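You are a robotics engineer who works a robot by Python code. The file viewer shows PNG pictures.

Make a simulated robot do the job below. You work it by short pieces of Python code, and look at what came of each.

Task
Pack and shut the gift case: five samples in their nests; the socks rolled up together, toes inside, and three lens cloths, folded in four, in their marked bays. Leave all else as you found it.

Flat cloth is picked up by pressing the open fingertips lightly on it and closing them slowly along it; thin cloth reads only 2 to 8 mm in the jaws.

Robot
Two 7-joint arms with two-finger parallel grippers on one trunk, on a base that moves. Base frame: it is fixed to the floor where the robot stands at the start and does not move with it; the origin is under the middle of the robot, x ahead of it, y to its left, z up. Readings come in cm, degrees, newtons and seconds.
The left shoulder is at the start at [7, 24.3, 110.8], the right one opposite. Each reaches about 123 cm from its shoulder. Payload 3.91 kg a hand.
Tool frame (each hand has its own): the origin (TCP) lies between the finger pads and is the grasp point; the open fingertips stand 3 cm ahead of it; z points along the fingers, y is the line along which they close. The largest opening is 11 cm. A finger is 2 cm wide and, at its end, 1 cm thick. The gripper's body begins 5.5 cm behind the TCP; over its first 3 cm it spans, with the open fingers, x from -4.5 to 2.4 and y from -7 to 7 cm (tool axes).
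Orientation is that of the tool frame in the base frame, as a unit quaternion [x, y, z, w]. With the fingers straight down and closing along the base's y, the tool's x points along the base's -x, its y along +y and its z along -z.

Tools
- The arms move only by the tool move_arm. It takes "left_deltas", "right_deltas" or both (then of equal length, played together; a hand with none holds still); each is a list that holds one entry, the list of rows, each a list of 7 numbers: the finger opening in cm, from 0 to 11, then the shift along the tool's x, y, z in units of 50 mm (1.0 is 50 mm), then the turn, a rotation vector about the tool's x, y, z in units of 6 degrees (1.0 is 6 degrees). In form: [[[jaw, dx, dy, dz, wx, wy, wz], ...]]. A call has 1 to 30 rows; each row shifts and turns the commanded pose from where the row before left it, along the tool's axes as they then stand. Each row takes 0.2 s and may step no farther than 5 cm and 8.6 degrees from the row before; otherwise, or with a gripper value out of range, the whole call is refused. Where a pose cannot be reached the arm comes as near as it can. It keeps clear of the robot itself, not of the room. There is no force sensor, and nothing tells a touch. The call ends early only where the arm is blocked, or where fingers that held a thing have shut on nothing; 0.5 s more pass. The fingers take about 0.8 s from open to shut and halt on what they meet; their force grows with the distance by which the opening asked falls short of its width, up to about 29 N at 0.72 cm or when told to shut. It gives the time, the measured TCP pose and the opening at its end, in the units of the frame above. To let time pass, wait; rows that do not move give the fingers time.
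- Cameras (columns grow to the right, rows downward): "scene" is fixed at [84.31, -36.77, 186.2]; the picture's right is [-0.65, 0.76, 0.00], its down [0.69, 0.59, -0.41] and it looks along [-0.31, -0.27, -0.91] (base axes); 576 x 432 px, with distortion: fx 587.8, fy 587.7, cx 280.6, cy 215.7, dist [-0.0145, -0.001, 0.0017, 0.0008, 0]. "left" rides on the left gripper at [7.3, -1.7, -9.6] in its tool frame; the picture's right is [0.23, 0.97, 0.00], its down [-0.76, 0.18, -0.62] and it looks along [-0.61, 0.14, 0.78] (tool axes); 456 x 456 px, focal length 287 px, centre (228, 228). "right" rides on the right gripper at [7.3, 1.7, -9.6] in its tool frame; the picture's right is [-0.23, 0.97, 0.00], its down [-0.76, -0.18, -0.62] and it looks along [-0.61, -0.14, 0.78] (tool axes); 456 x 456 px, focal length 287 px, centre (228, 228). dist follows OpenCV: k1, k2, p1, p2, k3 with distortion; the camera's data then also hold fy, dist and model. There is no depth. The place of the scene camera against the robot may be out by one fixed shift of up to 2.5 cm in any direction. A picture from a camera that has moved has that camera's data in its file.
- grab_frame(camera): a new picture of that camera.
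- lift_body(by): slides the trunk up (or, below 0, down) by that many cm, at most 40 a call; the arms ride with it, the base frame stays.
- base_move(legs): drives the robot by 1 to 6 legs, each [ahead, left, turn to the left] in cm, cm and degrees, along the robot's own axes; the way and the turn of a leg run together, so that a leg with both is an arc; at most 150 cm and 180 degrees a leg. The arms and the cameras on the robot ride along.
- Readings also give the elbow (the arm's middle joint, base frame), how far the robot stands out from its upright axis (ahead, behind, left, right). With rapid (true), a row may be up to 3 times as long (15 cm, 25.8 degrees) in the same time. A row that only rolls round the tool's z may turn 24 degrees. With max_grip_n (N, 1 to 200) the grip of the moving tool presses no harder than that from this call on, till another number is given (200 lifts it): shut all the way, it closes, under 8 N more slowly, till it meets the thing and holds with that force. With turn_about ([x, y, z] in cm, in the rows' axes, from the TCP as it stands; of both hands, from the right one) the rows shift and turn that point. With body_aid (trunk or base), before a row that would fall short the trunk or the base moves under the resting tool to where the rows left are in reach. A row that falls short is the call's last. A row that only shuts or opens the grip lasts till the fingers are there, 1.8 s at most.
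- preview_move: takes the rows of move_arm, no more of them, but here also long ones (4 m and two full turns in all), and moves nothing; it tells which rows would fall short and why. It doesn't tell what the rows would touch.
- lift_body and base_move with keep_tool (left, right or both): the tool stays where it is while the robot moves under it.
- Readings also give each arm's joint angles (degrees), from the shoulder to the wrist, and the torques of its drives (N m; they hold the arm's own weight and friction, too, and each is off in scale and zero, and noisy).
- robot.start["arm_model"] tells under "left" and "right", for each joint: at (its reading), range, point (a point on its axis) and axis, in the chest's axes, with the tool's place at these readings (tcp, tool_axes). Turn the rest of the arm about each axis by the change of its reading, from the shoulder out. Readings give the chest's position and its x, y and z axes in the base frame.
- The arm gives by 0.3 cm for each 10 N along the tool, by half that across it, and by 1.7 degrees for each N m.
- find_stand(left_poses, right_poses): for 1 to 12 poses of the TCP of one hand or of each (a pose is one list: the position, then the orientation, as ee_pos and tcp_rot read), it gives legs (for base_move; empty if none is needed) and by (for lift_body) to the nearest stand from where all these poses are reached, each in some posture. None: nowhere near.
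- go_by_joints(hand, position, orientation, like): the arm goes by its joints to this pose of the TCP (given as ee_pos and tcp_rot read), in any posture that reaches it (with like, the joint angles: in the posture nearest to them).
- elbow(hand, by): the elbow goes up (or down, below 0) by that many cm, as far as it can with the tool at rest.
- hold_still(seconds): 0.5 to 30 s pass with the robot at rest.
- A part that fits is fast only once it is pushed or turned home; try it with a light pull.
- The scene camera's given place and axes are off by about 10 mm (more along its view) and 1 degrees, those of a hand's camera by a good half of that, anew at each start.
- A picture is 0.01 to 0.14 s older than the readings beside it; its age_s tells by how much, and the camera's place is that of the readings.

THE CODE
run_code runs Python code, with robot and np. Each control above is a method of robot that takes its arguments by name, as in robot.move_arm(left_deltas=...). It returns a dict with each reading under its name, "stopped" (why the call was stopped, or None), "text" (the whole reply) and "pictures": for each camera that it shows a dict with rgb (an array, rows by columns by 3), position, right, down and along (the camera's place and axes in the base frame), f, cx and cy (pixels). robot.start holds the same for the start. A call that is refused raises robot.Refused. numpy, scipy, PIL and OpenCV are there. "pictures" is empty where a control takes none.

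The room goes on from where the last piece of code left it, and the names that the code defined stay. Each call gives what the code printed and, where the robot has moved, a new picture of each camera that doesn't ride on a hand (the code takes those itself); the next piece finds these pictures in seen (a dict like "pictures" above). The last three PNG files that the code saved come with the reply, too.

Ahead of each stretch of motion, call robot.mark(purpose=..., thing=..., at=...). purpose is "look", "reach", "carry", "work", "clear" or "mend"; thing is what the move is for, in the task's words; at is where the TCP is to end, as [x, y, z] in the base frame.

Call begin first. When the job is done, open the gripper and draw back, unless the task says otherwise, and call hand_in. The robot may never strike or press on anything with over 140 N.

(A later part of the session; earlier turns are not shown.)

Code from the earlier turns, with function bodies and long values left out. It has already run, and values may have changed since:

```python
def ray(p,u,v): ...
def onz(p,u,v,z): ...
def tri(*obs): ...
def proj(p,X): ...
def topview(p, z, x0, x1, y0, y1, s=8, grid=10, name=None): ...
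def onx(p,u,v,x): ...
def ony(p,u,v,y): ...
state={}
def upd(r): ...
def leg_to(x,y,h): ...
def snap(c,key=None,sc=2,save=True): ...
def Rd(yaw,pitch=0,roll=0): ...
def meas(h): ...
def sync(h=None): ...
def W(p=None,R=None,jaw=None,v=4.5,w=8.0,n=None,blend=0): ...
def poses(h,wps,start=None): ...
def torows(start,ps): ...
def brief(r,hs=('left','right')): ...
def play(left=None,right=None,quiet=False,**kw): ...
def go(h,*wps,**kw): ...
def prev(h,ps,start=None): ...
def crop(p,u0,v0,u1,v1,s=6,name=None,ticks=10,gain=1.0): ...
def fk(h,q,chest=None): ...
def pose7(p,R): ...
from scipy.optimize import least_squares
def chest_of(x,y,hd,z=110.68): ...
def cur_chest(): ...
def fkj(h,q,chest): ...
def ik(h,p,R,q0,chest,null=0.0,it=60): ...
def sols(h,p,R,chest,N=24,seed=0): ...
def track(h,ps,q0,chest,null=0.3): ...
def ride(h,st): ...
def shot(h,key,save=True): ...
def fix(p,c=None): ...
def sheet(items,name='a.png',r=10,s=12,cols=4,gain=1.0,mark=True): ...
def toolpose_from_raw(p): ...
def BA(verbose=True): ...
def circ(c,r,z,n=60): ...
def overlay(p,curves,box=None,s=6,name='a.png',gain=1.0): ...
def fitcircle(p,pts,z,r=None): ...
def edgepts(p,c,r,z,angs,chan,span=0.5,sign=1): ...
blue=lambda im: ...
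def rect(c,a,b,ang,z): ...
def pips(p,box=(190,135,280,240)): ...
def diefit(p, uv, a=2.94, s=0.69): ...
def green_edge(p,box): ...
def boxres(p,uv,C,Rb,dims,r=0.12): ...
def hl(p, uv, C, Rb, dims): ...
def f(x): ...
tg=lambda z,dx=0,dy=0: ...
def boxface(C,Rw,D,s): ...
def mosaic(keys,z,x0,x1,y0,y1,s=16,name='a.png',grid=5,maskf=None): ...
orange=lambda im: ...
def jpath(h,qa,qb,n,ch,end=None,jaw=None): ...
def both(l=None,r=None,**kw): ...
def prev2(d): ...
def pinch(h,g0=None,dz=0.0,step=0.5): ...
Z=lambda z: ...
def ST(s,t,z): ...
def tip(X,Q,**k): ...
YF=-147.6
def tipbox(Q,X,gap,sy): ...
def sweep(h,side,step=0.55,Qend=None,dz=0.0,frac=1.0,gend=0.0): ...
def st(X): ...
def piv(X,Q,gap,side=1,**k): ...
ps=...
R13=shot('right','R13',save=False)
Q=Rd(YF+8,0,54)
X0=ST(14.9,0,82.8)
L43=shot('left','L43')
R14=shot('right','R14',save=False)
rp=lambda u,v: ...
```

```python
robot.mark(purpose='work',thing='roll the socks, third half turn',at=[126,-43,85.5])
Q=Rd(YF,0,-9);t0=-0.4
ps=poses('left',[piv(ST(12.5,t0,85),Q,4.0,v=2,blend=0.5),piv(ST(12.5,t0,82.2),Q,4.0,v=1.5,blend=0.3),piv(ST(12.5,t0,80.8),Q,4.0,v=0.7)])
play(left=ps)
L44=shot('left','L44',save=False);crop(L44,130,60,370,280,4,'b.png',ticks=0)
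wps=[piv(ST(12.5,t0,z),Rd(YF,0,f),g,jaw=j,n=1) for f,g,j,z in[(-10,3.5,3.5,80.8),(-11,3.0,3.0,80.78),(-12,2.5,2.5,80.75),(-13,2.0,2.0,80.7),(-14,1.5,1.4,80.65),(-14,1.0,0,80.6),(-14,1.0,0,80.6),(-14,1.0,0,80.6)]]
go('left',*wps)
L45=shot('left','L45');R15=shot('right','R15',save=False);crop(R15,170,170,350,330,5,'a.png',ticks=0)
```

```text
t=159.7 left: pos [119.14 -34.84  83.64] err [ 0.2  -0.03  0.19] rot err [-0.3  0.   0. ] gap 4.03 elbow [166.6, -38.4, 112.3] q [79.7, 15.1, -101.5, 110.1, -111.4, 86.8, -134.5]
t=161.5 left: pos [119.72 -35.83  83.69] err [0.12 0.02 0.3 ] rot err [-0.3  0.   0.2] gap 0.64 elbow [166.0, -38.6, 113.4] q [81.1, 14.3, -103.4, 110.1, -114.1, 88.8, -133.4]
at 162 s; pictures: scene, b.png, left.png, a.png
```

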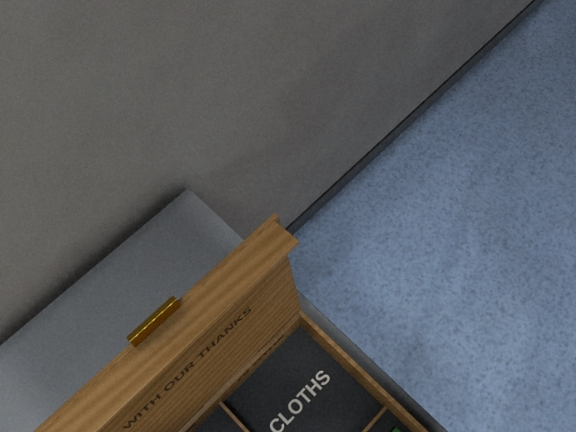

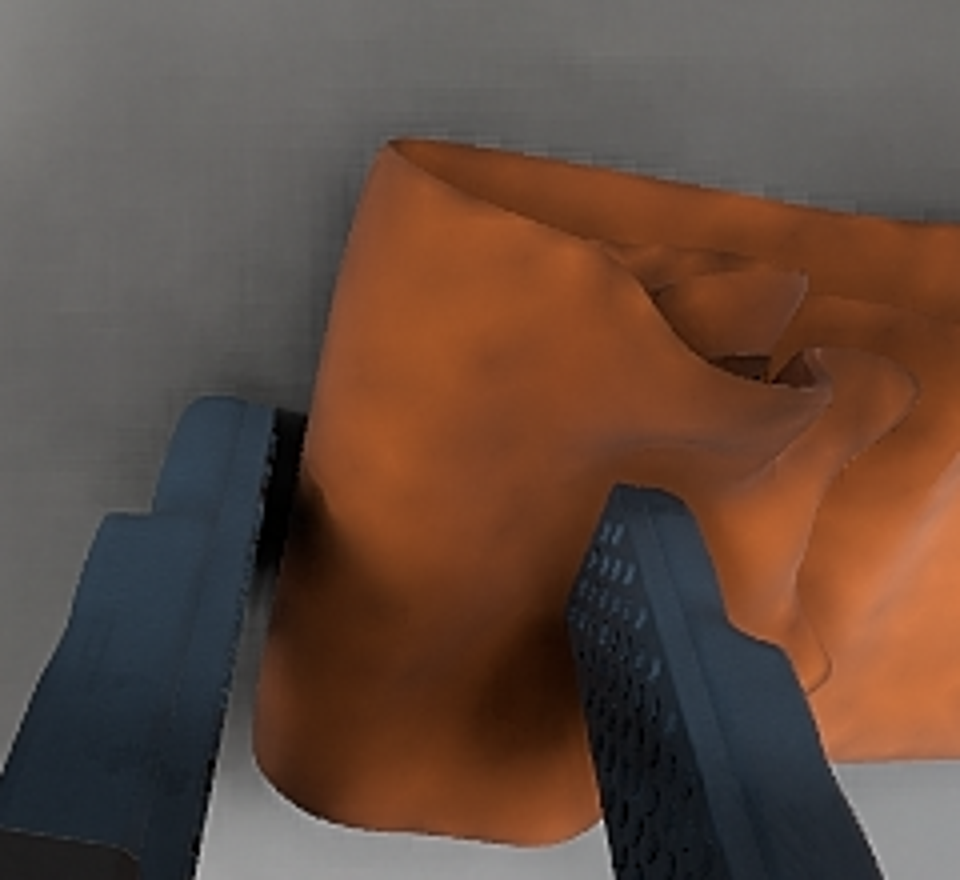

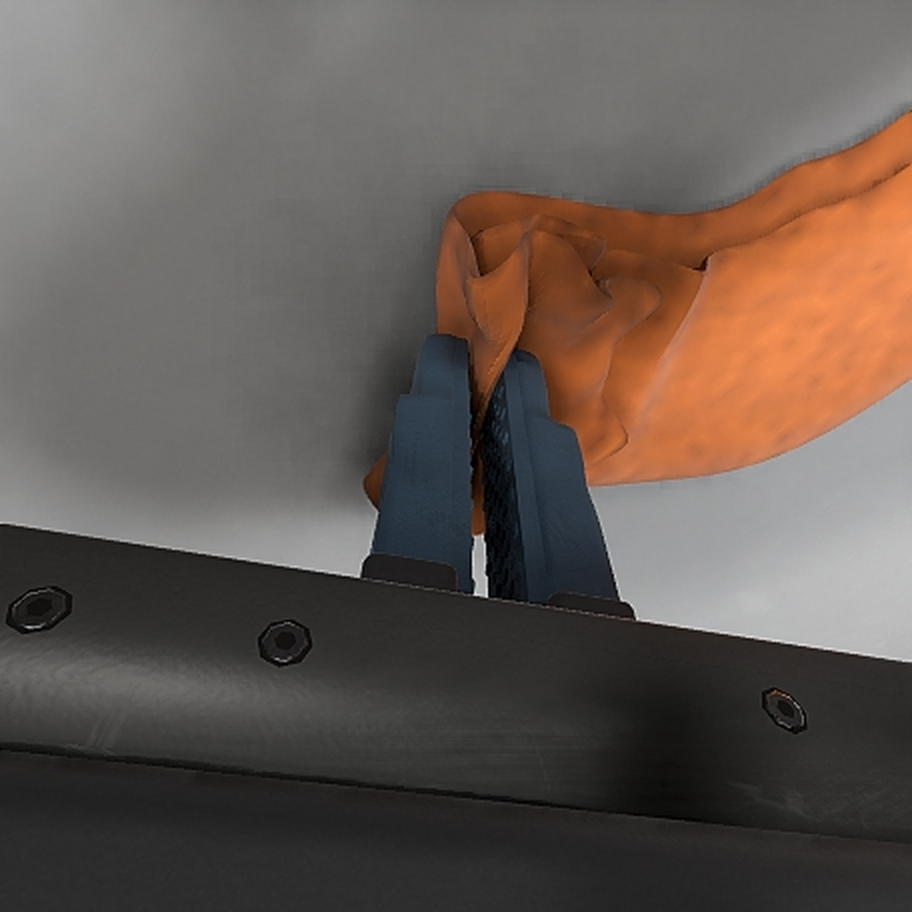

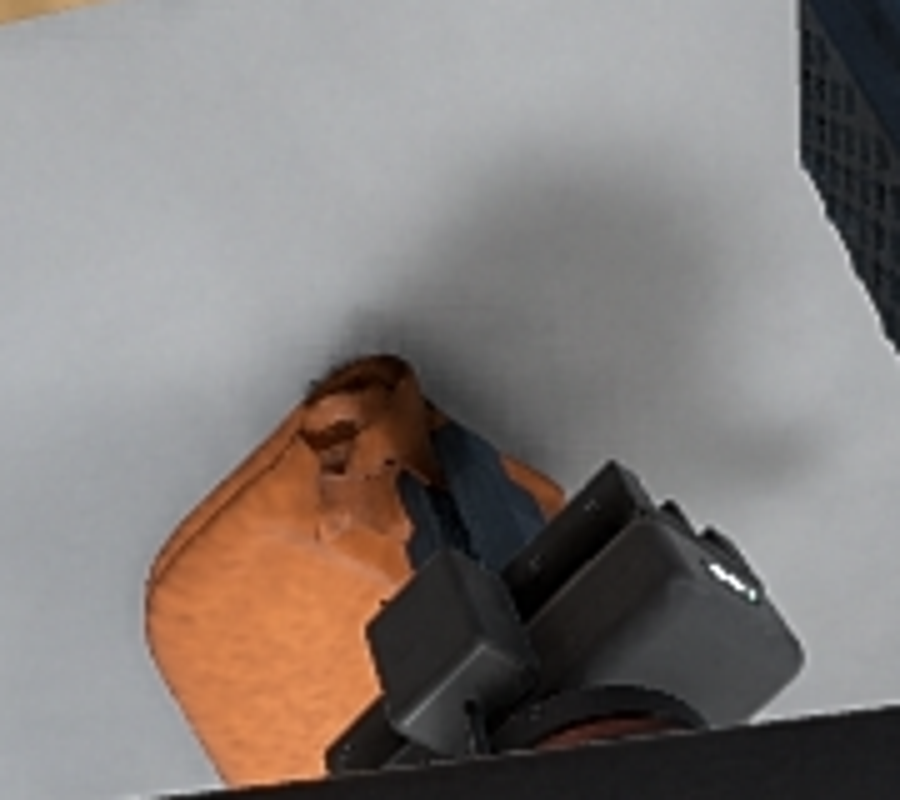

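```python
ps=poses('left',[tip(ST(12.8,-0.5,84),Rd(YF+2,0,5),v=1.3,blend=1.5),tip(ST(16,-0.2,86),Rd(YF+12,0,28),v=1.3,w=7,blend=1.5),tip(ST(19.6,0.6,85),Rd(YF+22,0,48),v=1.3,w=7)])
print(prev('left',ps));play(left=ps)
L46=shot('left','L46');R16=shot('right','R16',save=False);crop(R16,170,170,350,330,5,'a.png',ticks=0)
```

```text
every row is in reach
t=164.2 left: pos [126.92 -43.68  87.03] err [ 0.21 -0.04  0.02] rot err [-0.2 -0.1 -0.3] gap 0.46 elbow [183.9, -29.6, 101.3] q [62.2, 33.7, -77.1, 100.1, -71.0, 66.5, -155.9]
at 164 s; pictures: scene, left.png, a.png
```

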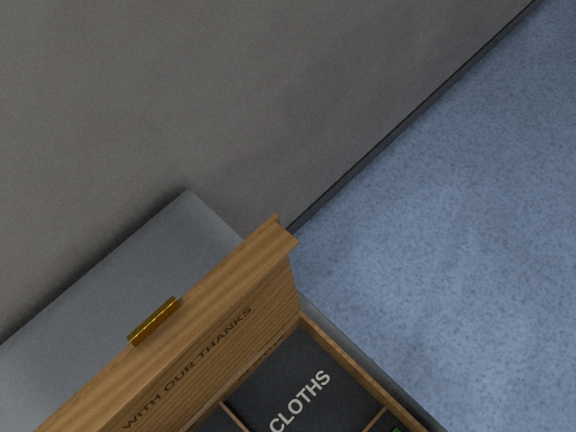

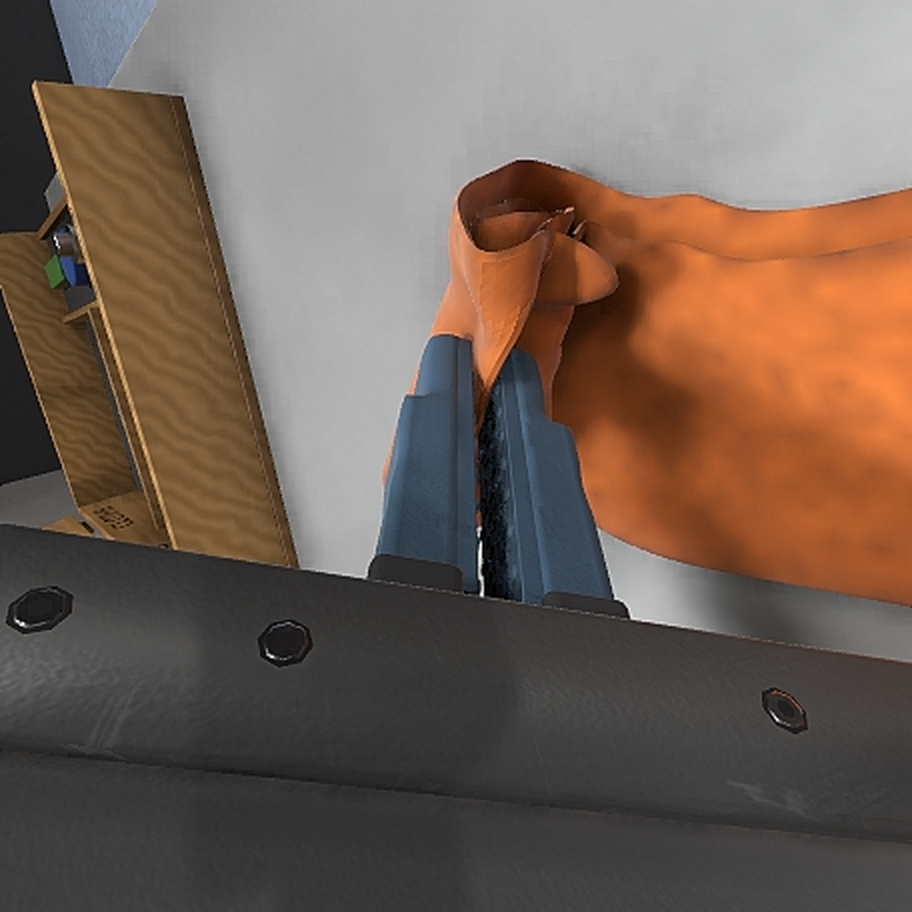

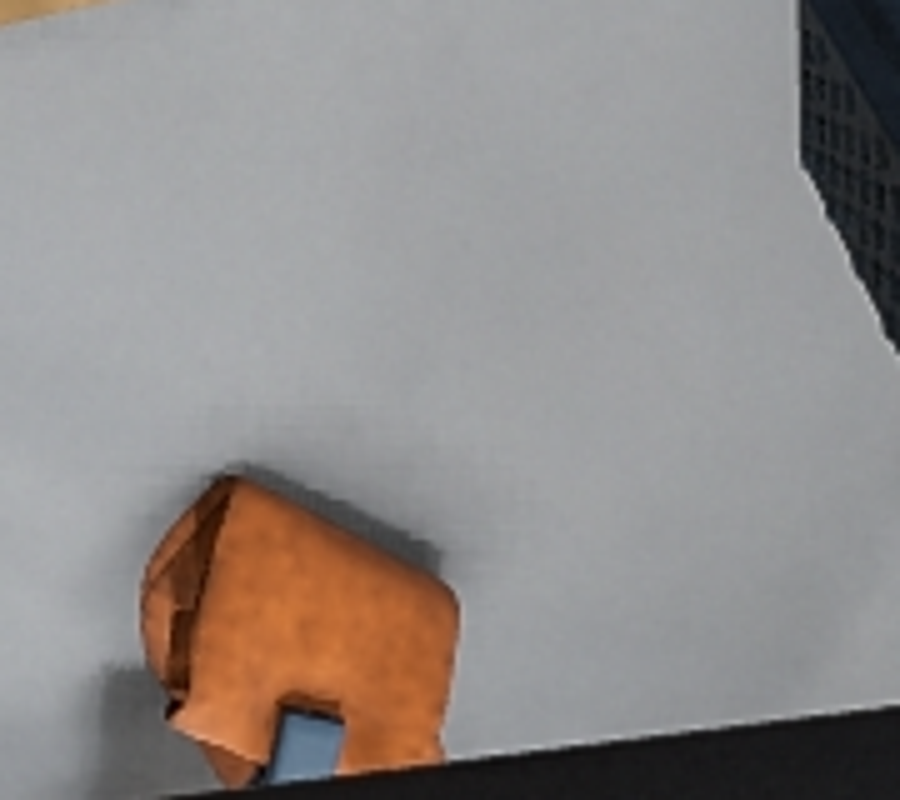

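```python
rp=lambda u,v:(R16,170+u/5,170+v/5)
for u,v in[(240,476),(340,530),(445,585)]: print([st(onz(*rp(u,v),z)) for z in(80.5,81.3)])
Q=Rd(YF+28,0,45);X0=ST(21.0,1.2,82.6)
go('left',tip(X0,Q,v=0.8))
L47=shot('left','L47',save=False);crop(L47,150,50,370,280,4,'b.png',ticks=0,gain=1.2)
R17=shot('right','R17',save=False);crop(R17,170,170,350,330,5,'a.png',ticks=0)
```

```text
[array([17.  , -4.27, 80.5 ]), array([16.33, -4.77, 81.3 ])]
[array([16.86, -0.18, 80.5 ]), array([16.19, -0.78, 81.3 ])]
[array([16.63,  4.37, 80.5 ]), array([15.96,  3.65, 81.3 ])]
t=165.4 left: pos [128.23 -44.33  84.74] err [ 0.24 -0.08  0.02] rot err [ 0.2 -0.1  0.1] gap 0.46 elbow [185.4, -28.7, 101.0] q [61.4, 35.4, -78.2, 101.1, -75.5, 62.5, -151.4]
at 165 s; pictures: scene, b.png, a.png
```

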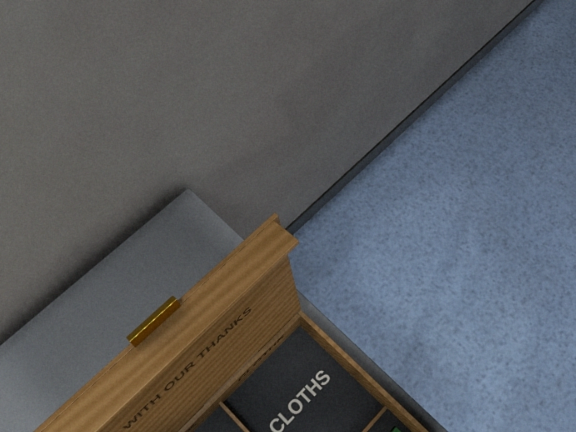

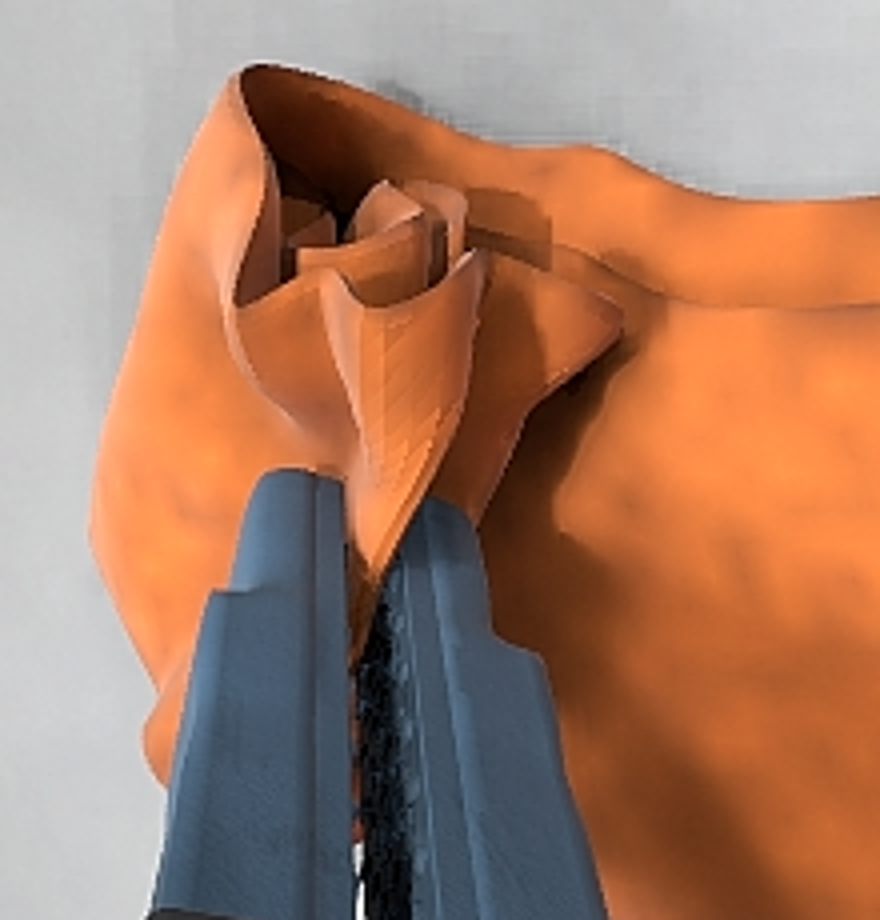

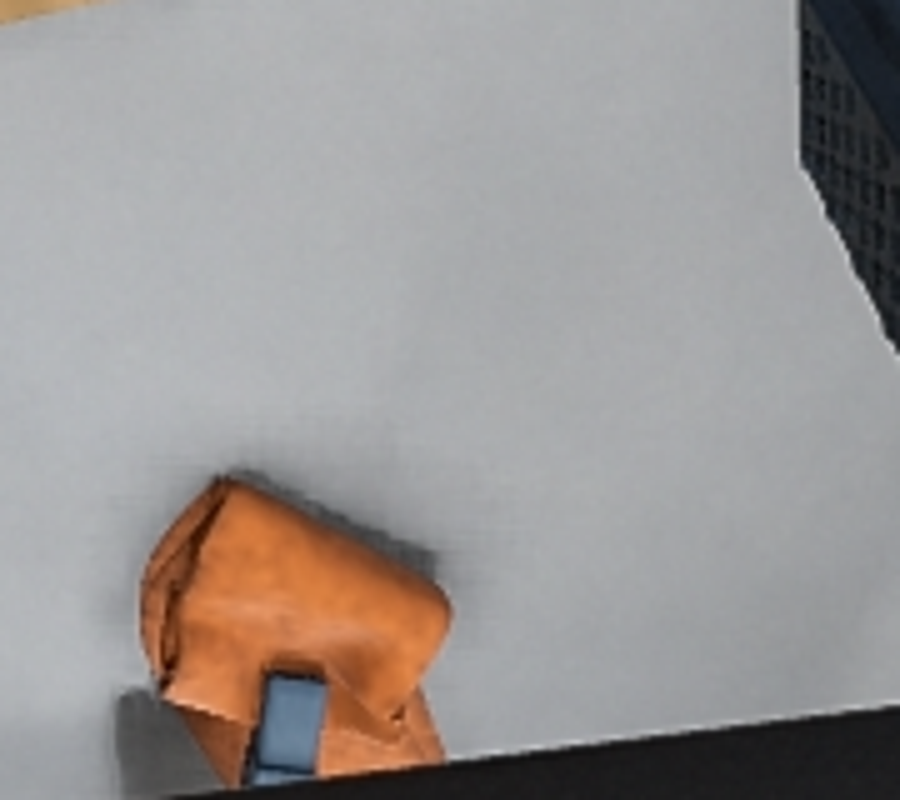

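```python
go('left',tip([127.6,-44.0,83.5],Rd(-112,0,45),v=0.9,w=5,blend=0.7),tip([129.3,-44.5,82.7],Rd(-106,0,45),v=0.8,w=5))
L48=shot('left','L48',save=False);crop(L48,150,50,370,280,4,'b.png',ticks=0,gain=1.2)
R18=shot('right','R18',save=False);crop(R18,170,170,350,330,5,'a.png',ticks=0)
```

```text
t=167.0 left: pos [131.49 -45.08  84.83] err [0.15 0.   0.01] rot err [ 0.   0.1 -0. ] gap 0.46 elbow [189.7, -26.4, 102.1] q [60.9, 40.7, -78.7, 105.8, -81.4, 54.1, -138.9]
at 167 s; pictures: scene, b.png, a.png
```

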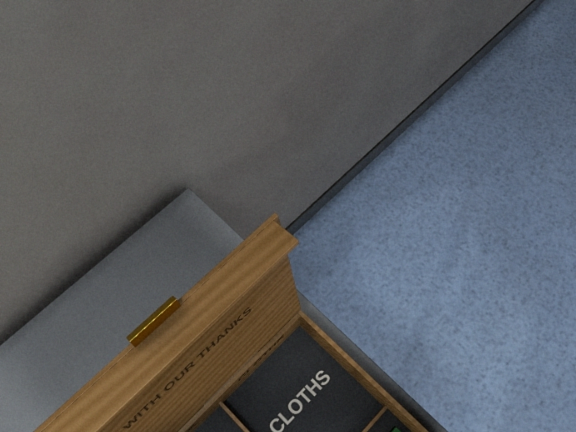

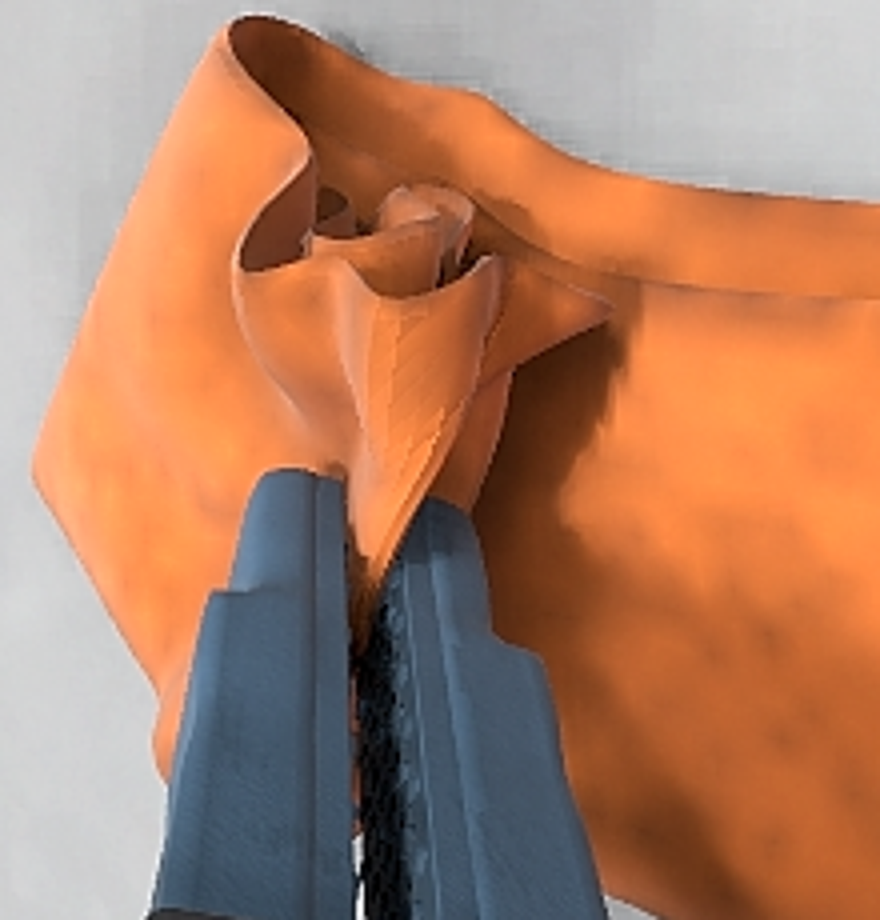

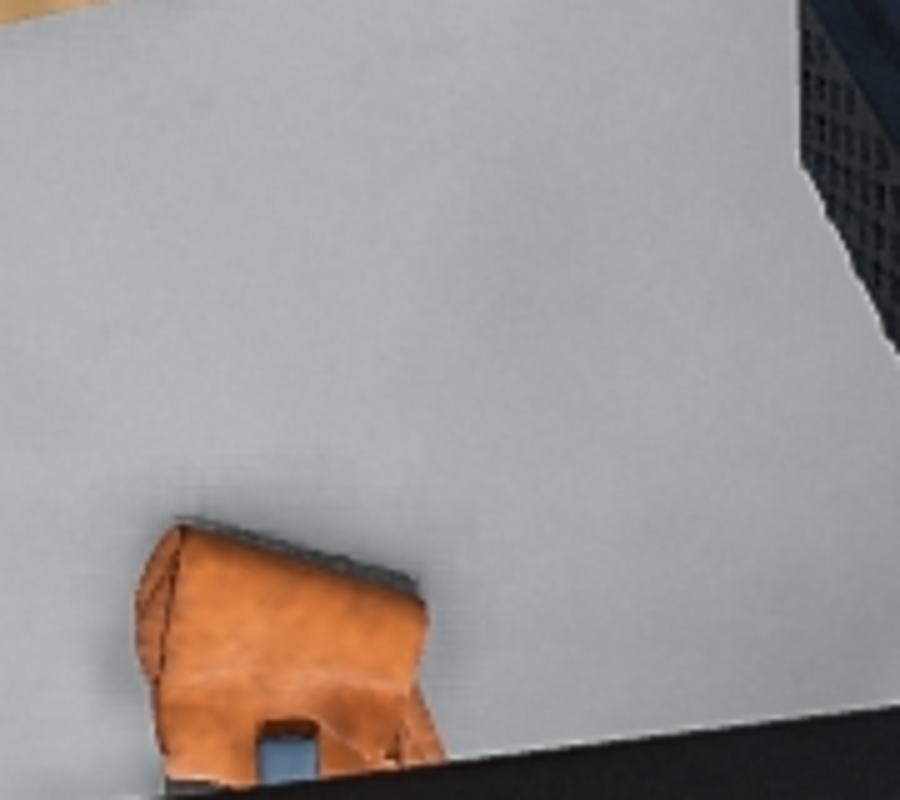

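```python
ch0=(np.zeros(3),np.eye(3))
for h in('left','right'):
    for q in ([0,0,0,90,0,0,0],[0,10,0,90,0,0,90],[0,10,0,90,90,0,0],[0,10,0,90,0,20,0],[0,10,0,90,90,20,0],[0,80,0,90,0,0,0],[0,10,20,90,0,0,0],[20,10,0,90,0,0,0]):
        t,Rt,J,pts=fkj(h,q,ch0);print(h,q,'tcp',t.round(0),'elbow',pts[3].round(0),'x',Rt[:,0].round(2),'z',Rt[:,2].round(2))
```

```text
left [0, 0, 0, 90, 0, 0, 0] tcp [ 79.  24. -57.] elbow [ 10.  24. -54.] x [ 0.01 -0.   -1.  ] z [1.   0.   0.01]
left [0, 10, 0, 90, 0, 0, 90] tcp [ 79.  35. -56.] elbow [ 10.  34. -53.] x [ 0.   -0.99 -0.17] z [1.   0.   0.01]
left [0, 10, 0, 90, 90, 0, 0] tcp [ 79.  35. -57.] elbow [ 10.  34. -53.] x [ 0.   -0.99 -0.17] z [1.   0.   0.01]
left [0, 10, 0, 90, 0, 20, 0] tcp [ 78.  33. -50.] elbow [ 10.  34. -53.] x [ 0.35  0.16 -0.92] z [ 0.94 -0.06  0.34]
left [0, 10, 0, 90, 90, 20, 0] tcp [ 78.  41. -55.] elbow [ 10.  34. -53.] x [ 0.34 -0.93 -0.16] z [0.94 0.34 0.06]
left [0, 80, 0, 90, 0, 0, 0] tcp [ 79.  82. -10.] elbow [ 10.  78. -10.] x [ 0.    0.98 -0.18] z [1.   0.   0.01]
left [0, 10, 20, 90, 0, 0, 0] tcp [ 75.  59. -52.] elbow [ 10.  35. -53.] x [ 0.01  0.17 -0.99] z [0.94 0.34 0.06]
left [20, 10, 0, 90, 0, 0, 0] tcp [ 94.  35. -28.] elbow [ 28.  34. -49.] x [ 0.34  0.17 -0.92] z [0.94 0.   0.35]
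right [0, 0, 0, 90, 0, 0, 0] tcp [ 79. -24. -57.] elbow [ 10. -24. -54.] x [ 0.01 -0.   -1.  ] z [ 1.   -0.    0.01]
right [0, 10, 0, 90, 0, 0, 90] tcp [ 79. -34. -56.] elbow [ 10. -33. -53.] x [ 0.    0.98 -0.18] z [ 1.   -0.    0.01]
right [0, 10, 0, 90, 90, 0, 0] tcp [ 79. -34. -56.] elbow [ 10. -33. -53.] x [ 0.    0.98 -0.18] z [1.   0.   0.01]
right [0, 10, 0, 90, 0, 20, 0] tcp [ 78. -33. -50.] elbow [ 10. -33. -53.] x [ 0.35 -0.17 -0.92] z [0.94 0.06 0.34]
right [0, 10, 0, 90, 90, 20, 0] tcp [ 78. -40. -55.] elbow [ 10. -33. -53.] x [ 0.34  0.92 -0.16] z [ 0.94 -0.34  0.07]
right [0, 80, 0, 90, 0, 0, 0] tcp [ 79. -81.  -9.] elbow [ 10. -77.  -9.] x [ 0.   -0.99 -0.17] z [ 1.   -0.    0.01]
right [0, 10, 20, 90, 0, 0, 0] tcp [ 75. -59. -52.] elbow [ 10. -35. -53.] x [ 0.01 -0.18 -0.98] z [ 0.94 -0.34  0.07]
right [20, 10, 0, 90, 0, 0, 0] tcp [ 94. -34. -28.] elbow [ 28. -33. -48.] x [ 0.34 -0.18 -0.92] z [0.94 0.   0.35]
at 167 s; pictures: none, as the robot has not moved
```

```python
robot.mark(purpose='mend',thing='socks: take the slack out of the loose curl',at=[121.5,-38.5,85])
ps=poses('left',[tip([126.2,-43.2,82.6],Rd(-120,0,42),v=1.2,w=6,blend=1.5),tip(ST(16.5,-0.2,82.5),Rd(-138,0,32),v=1.2,w=6,blend=1),tip(ST(12.5,-0.4,82.3),Rd(-149,0,15),v=1.2,w=6)])
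print(prev('left',ps));play(left=ps)
L49=shot('left','L49',save=False);crop(L49,150,50,370,280,4,'b.png',ticks=0,gain=1.2)
R19=shot('right','R19',save=False);crop(R19,170,170,350,330,5,'a.png',ticks=0)
```

```text
every row is in reach
t=169.9 left: pos [120.89 -37.57  85.21] err [ 0.24 -0.03  0.01] rot err [ 0.1 -0.2 -0.1] gap 0.46 elbow [173.6, -36.2, 108.4] q [74.3, 22.5, -91.8, 105.5, -93.4, 78.6, -151.9]
at 170 s; pictures: scene, b.png, a.png
```

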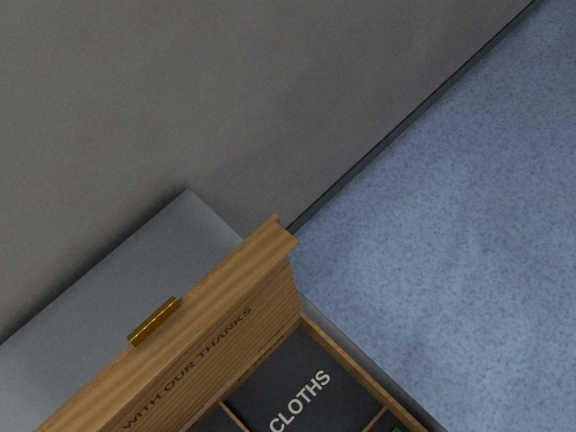

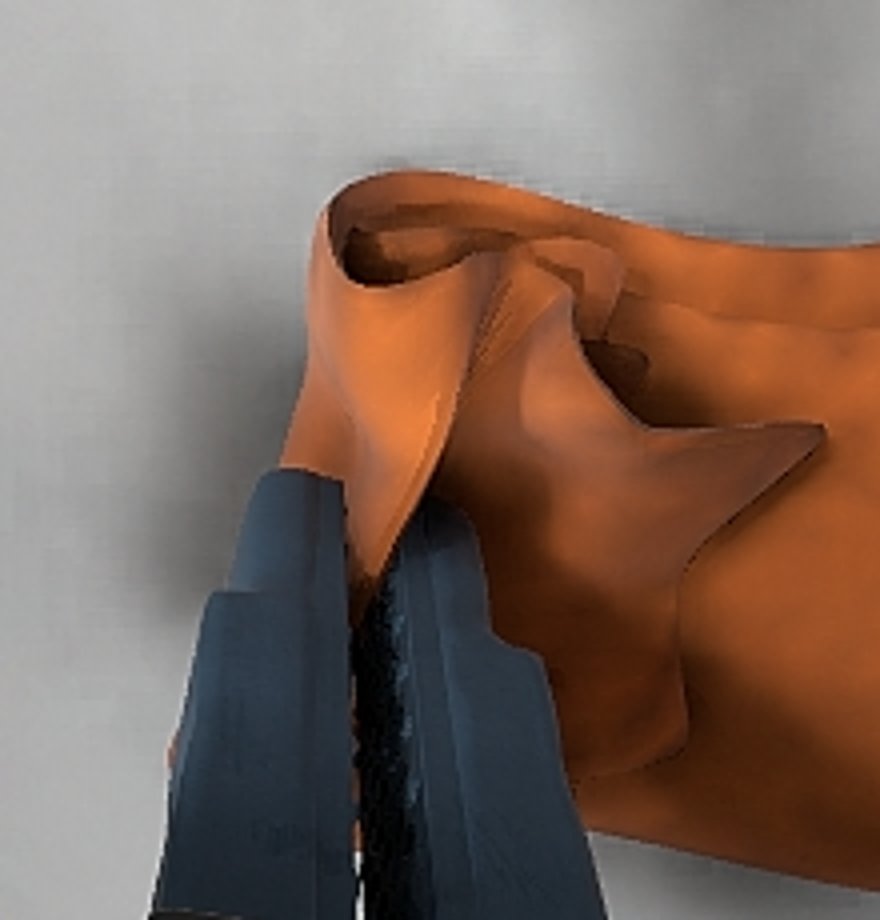

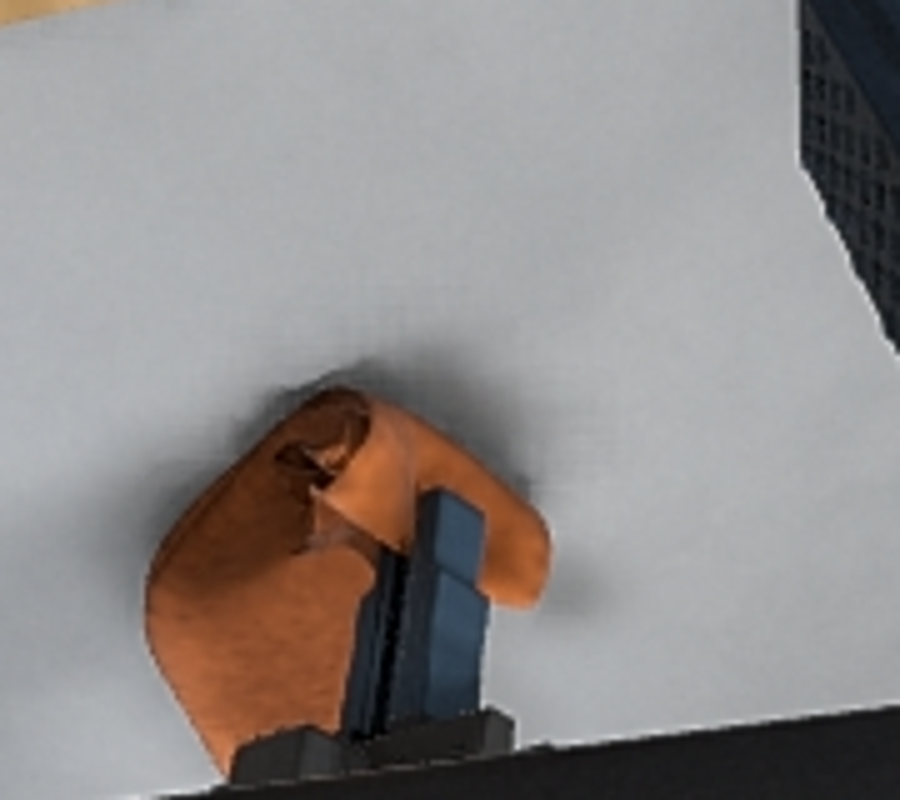

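```python
Q=Rd(-149,0,15);X0=ST(12.3,-0.4,82.2)
go('left',tip(X0,Q,jaw=2.4,n=3),tip(X0-Q.apply([0,0,4]),Q,v=1.6,blend=1.5),tip(ST(14,2,91),Rd(-152,10,5),jaw=4,v=3))
L50=shot('left','L50');R20=shot('right','R20',save=False);crop(R20,170,170,350,330,5,'a.png',ticks=0)
ch=cur_chest()
def straight(h,tcp,q0,j5,j6,slope=None,chest=None):
    """joints with given j5,j6 that put the TCP at tcp, forearm slope (deg, down positive)"""
    def f(x):
        t,Rt,J,pts=fkj(h,[*x,j5,j6,0],chest or ch);a=pts[5]-pts[4];a/=np.linalg.norm(a)
        return np.r_[t-tcp,(np.degrees(-np.arcsin(a[2]))-slope)]
    s=least_squares(f,q0[:4]);return s.x,np.abs(s.fun).max()
for z in(111.5,97):
    x,e=straight('left',np.array([122,-38,z]),np.array(state['left_joint angles']),-100,0,0)
    t,Rt,J,pts=fkj('left',[*x,-100,0,-160],ch);print(x.round(1),e,pts[3].round(0),'z',Rt[:,2].round(2),'x',Rt[:,0].round(2),np.degrees(np.arctan2(Rt[1,2],Rt[0,2])))
```

```text
t=172.2 left: pos [123.92 -36.78  94.03] err [0.26 0.07 0.09] rot err [-0.2 -0.3  0.3] gap 3.98 elbow [178.1, -36.1, 113.9] q [80.1, 27.6, -90.0, 117.1, -101.8, 78.6, -148.0]
[ 76.2  42.1 -87.6 123.6] 5.258016244624741e-13 [191. -30. 112.] z [-1.   -0.06  0.  ] x [-0.02  0.38 -0.92] -176.29721661050095
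[ 56.6  40.5 -81.8 119.2] 7.105427357601002e-14 [190. -25.  99.] z [-0.99 -0.14  0.  ] x [-0.09  0.62 -0.78] -171.8535320155138
at 172 s; pictures: scene, left.png, a.png
```

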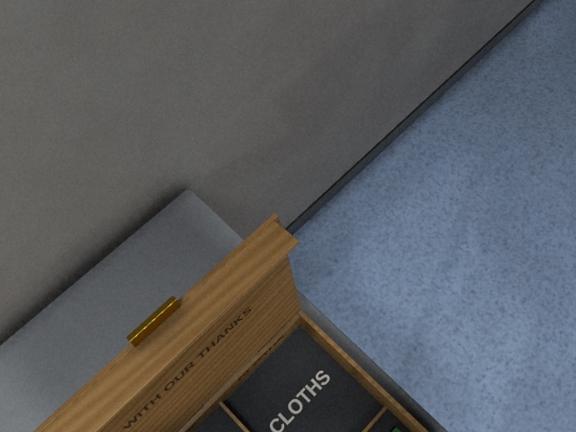

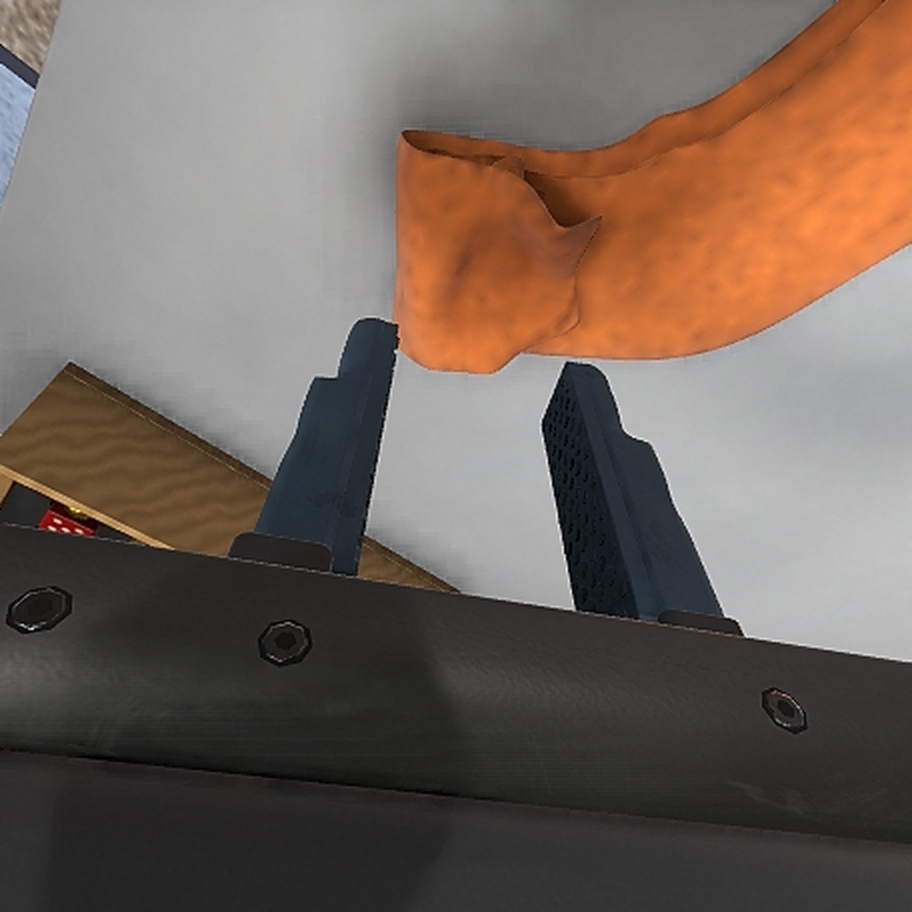

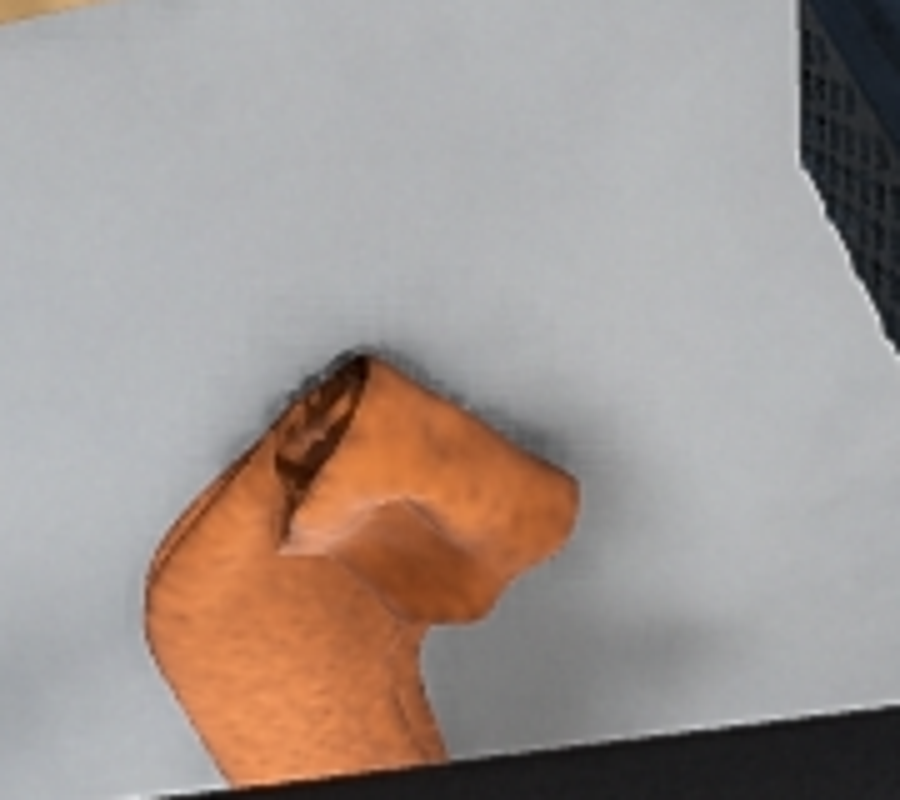

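```python
rp=lambda u,v:(R20,170+u/5,170+v/5)
for nm,a,b in [('corner instep',(L50,201,67),rp(577,487)),('corner heel',(L50,200,172),rp(368,355)),('spike heel',(L50,289,165),rp(281,550)),('spike instep',(L50,301,108),rp(418,630)),('hump',(L50,240,128),rp(400,500)),('shoulder instep',(L50,258,87),rp(490,610)),('B instep',(L50,259,78),rp(505,575))]:
    X,e=tri(a,b);print(nm,st(X),e)
crop(L50,180,50,320,200,7,'b.png',ticks=0,gain=1.4)
crop(R20,215,230,295,305,13,'a.png',ticks=0,gain=1.5)
for u,v in[(199,80),(199,120),(198,160)]: print([st(onz(L50,u,v,z)) for z in(80.5,81.3,82)])
for u,v in[(300,108),(290,135),(289,165)]: print([st(onz(L50,u,v,z)) for z in(81.3,82.3,83.3)])
```

```text
corner instep [10.18  3.89 80.9 ] [0.02, 0.02]
corner heel [10.48 -4.92 80.96] [0.22, 0.22]
spike heel [17.97 -1.92 81.76] [0.19, 0.19]
spike instep [17.24  3.28 82.72] [0.21, 0.21]
hump [13.79 -0.06 81.16] [0.23, 0.23]
shoulder instep [14.38  4.06 83.07] [0.08, 0.08]
B instep [14.12  4.3  81.8 ] [0.19, 0.19]
[array([10.04,  2.83, 80.5 ]), array([10.18,  3.15, 81.3 ]), array([10.3 ,  3.43, 82.  ])]
[array([10.21, -0.26, 80.5 ]), array([10.34,  0.18, 81.3 ]), array([10.46,  0.56, 82.  ])]
[array([10.32, -4.12, 80.5 ]), array([10.45, -3.54, 81.3 ]), array([10.56, -3.04, 82.  ])]
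[array([17.63,  2.53, 81.3 ]), array([17.45,  2.96, 82.3 ]), array([17.27,  3.39, 83.3 ])]
[array([17.54,  0.34, 81.3 ]), array([17.36,  0.87, 82.3 ]), array([17.18,  1.41, 83.3 ])]
[array([18.24, -2.35, 81.3 ]), array([18.03, -1.69, 82.3 ]), array([17.82, -1.03, 83.3 ])]
at 172 s; pictures: b.png, a.png
```

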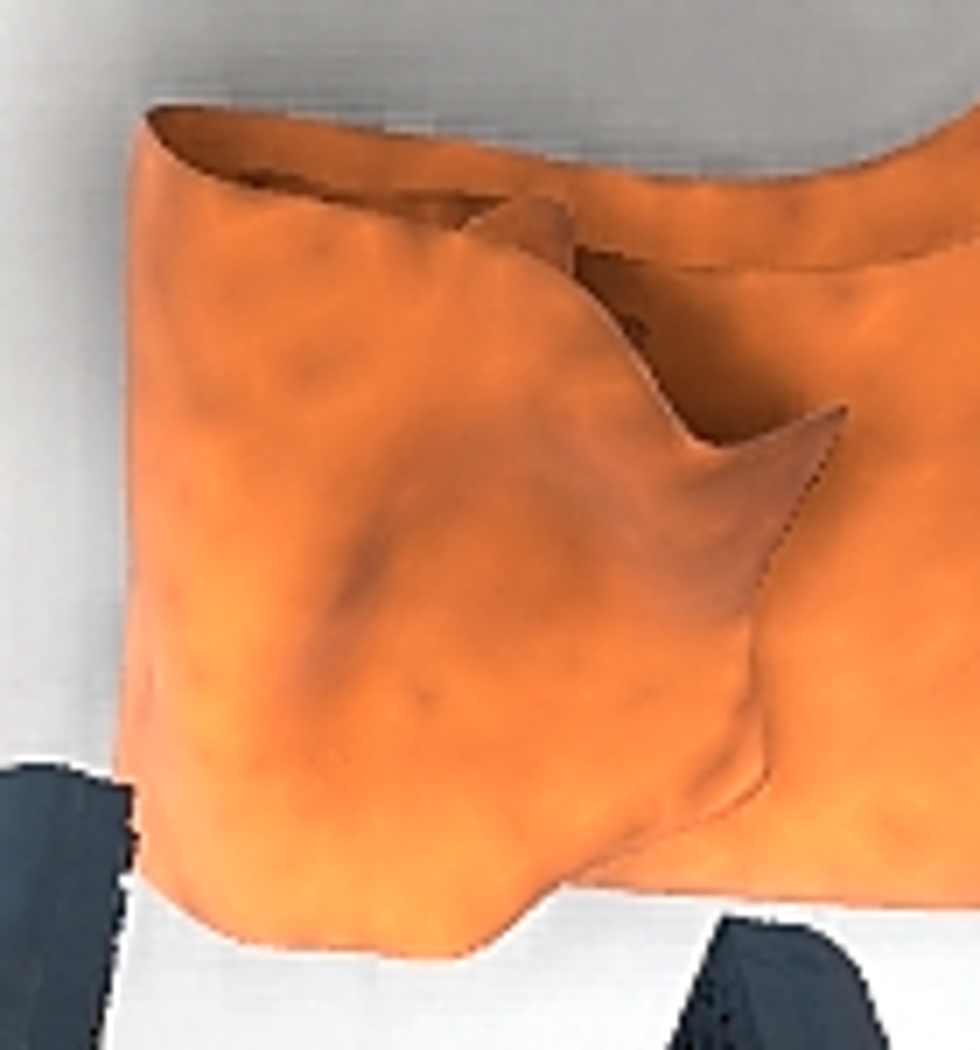

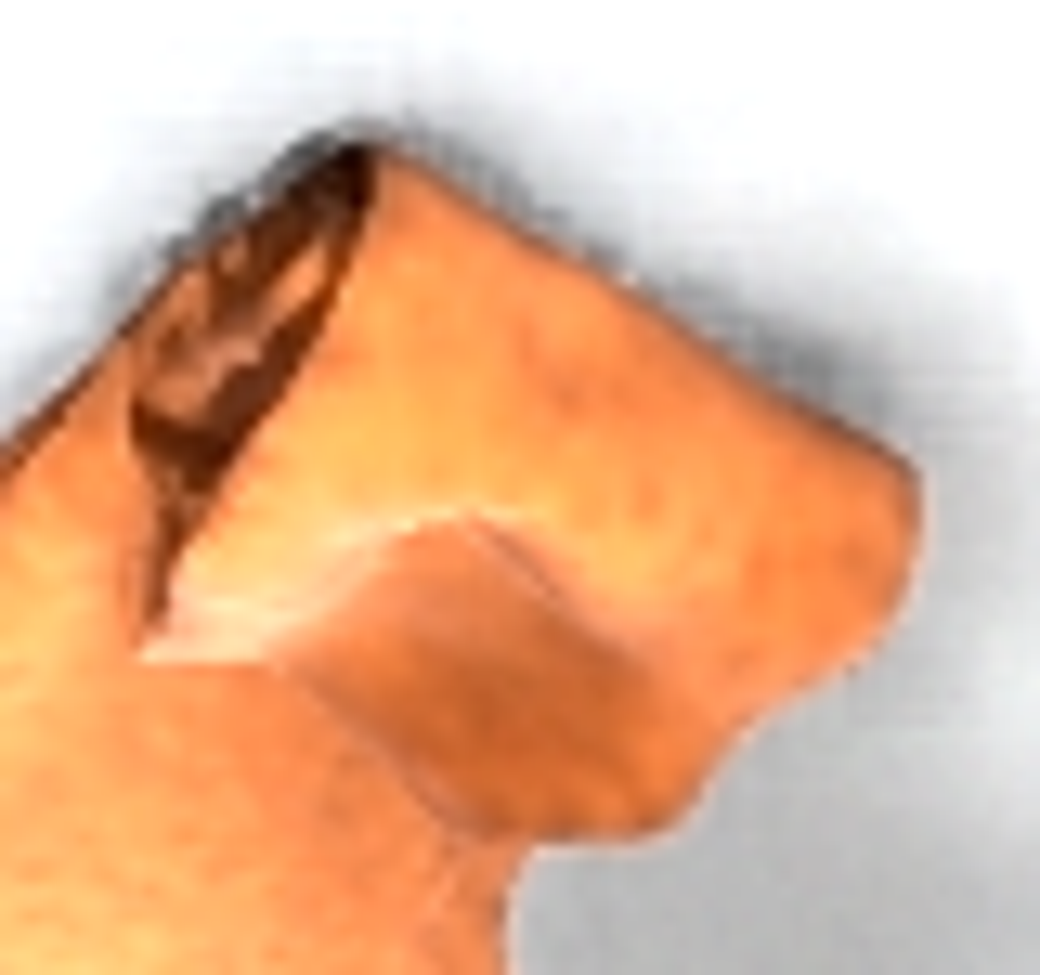

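```python
robot.mark(purpose='reach',thing='folded toes of both socks',at=[121.5,-38.8,84.1])
YR=32.4
d=both([W([136,-35,101],Rd(-165,40),blend=6),W([146,-36,110],Rd(-176,80),jaw=4.5)],[W([108,-35,98],Rd(12),blend=6),tip(ST(14.75,-0.4,86),Rd(YR),jaw=6.9)])
print(prev2(d));play(**d)
R21=shot('right','R21',save=False)
overlay(R21,[tipbox(Rd(YR),ST(14.75,-0.4,82),6.9,s_) for s_ in(-1,1)],box=(90,40,390,280),s=3,gain=1.3)
```

```text
every row is in reach
t=177.6 left: pos [146.22 -35.89 109.98] err [ 0.22  0.11 -0.02] rot err [0.2 0.1 0.1] gap 4.58 elbow [204.8, -13.7, 136.4] q [126.2, 61.3, -144.1, 132.1, -140.2, -23.8, -137.8]
t=177.6 right: pos [121.54 -38.76  89.02] err [0.09 0.02 0.02] rot err [-0.2  0.2  0.2] gap 6.85 elbow [75.2, -19.4, 112.2] q [76.1, 42.4, -90.1, 119.4, 76.0, -86.9, -49.7]
at 178 s; pictures: scene, a.png
```

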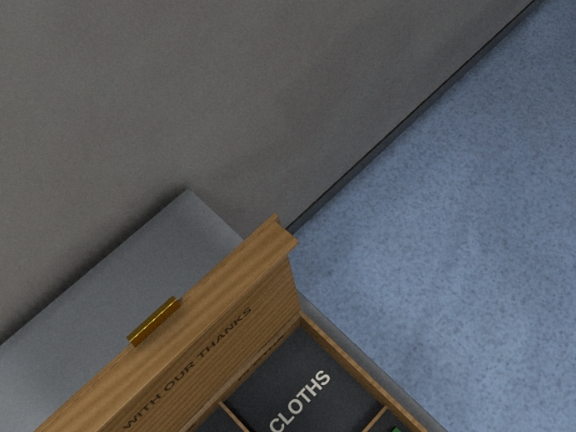

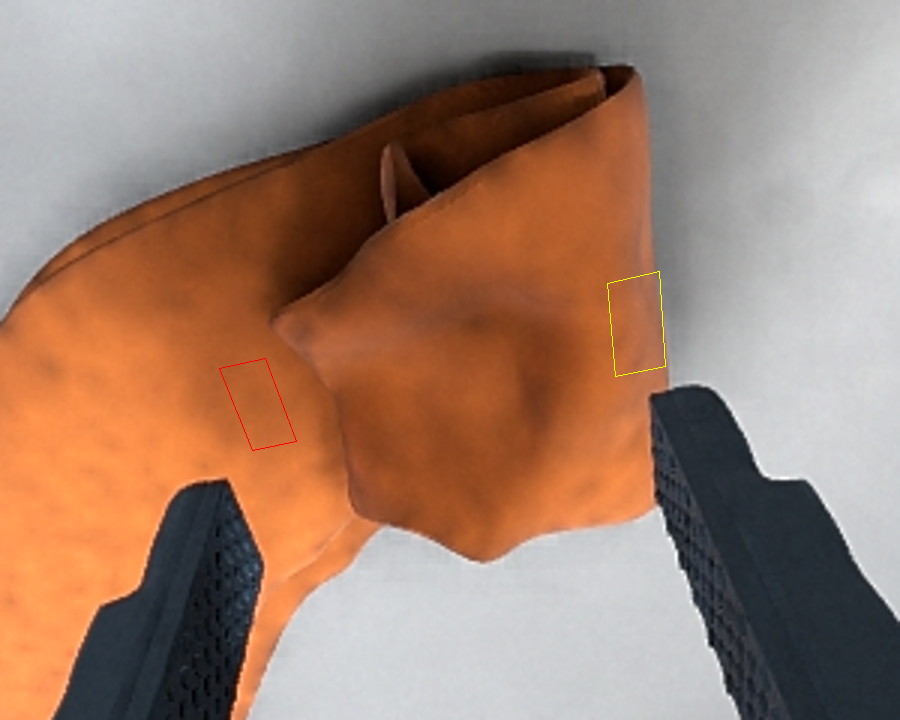

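```python
go('right',tip(ST(14.8,-0.4,82.5),Rd(YR),v=1.8,blend=0.3),tip(ST(14.8,-0.4,81.0),Rd(YR),v=0.7))
play(right=sweep('right',+1,step=0.6,frac=0.8))
R22=shot('right','R22',save=False);crop(R22,110,60,350,290,4,'a.png',ticks=0,gain=1.4)
```

```text
t=179.0 right: pos [121.57 -38.85  84.08] err [ 0.09 -0.03  0.08] rot err [-0.2  0.2  0.4] gap 6.85 elbow [75.7, -19.1, 109.7] q [72.9, 41.8, -91.7, 117.4, 72.1, -84.4, -50.4]
t=181.7 right: pos [120.23 -36.72  84.1 ] err [ 0.1  -0.03  0.1 ] rot err [-0.1  0.2  0.2] gap 0.69 elbow [74.1, -17.5, 109.8] q [72.4, 44.1, -91.9, 120.3, 71.4, -84.3, -49.8]
at 182 s; pictures: scene, a.png
```

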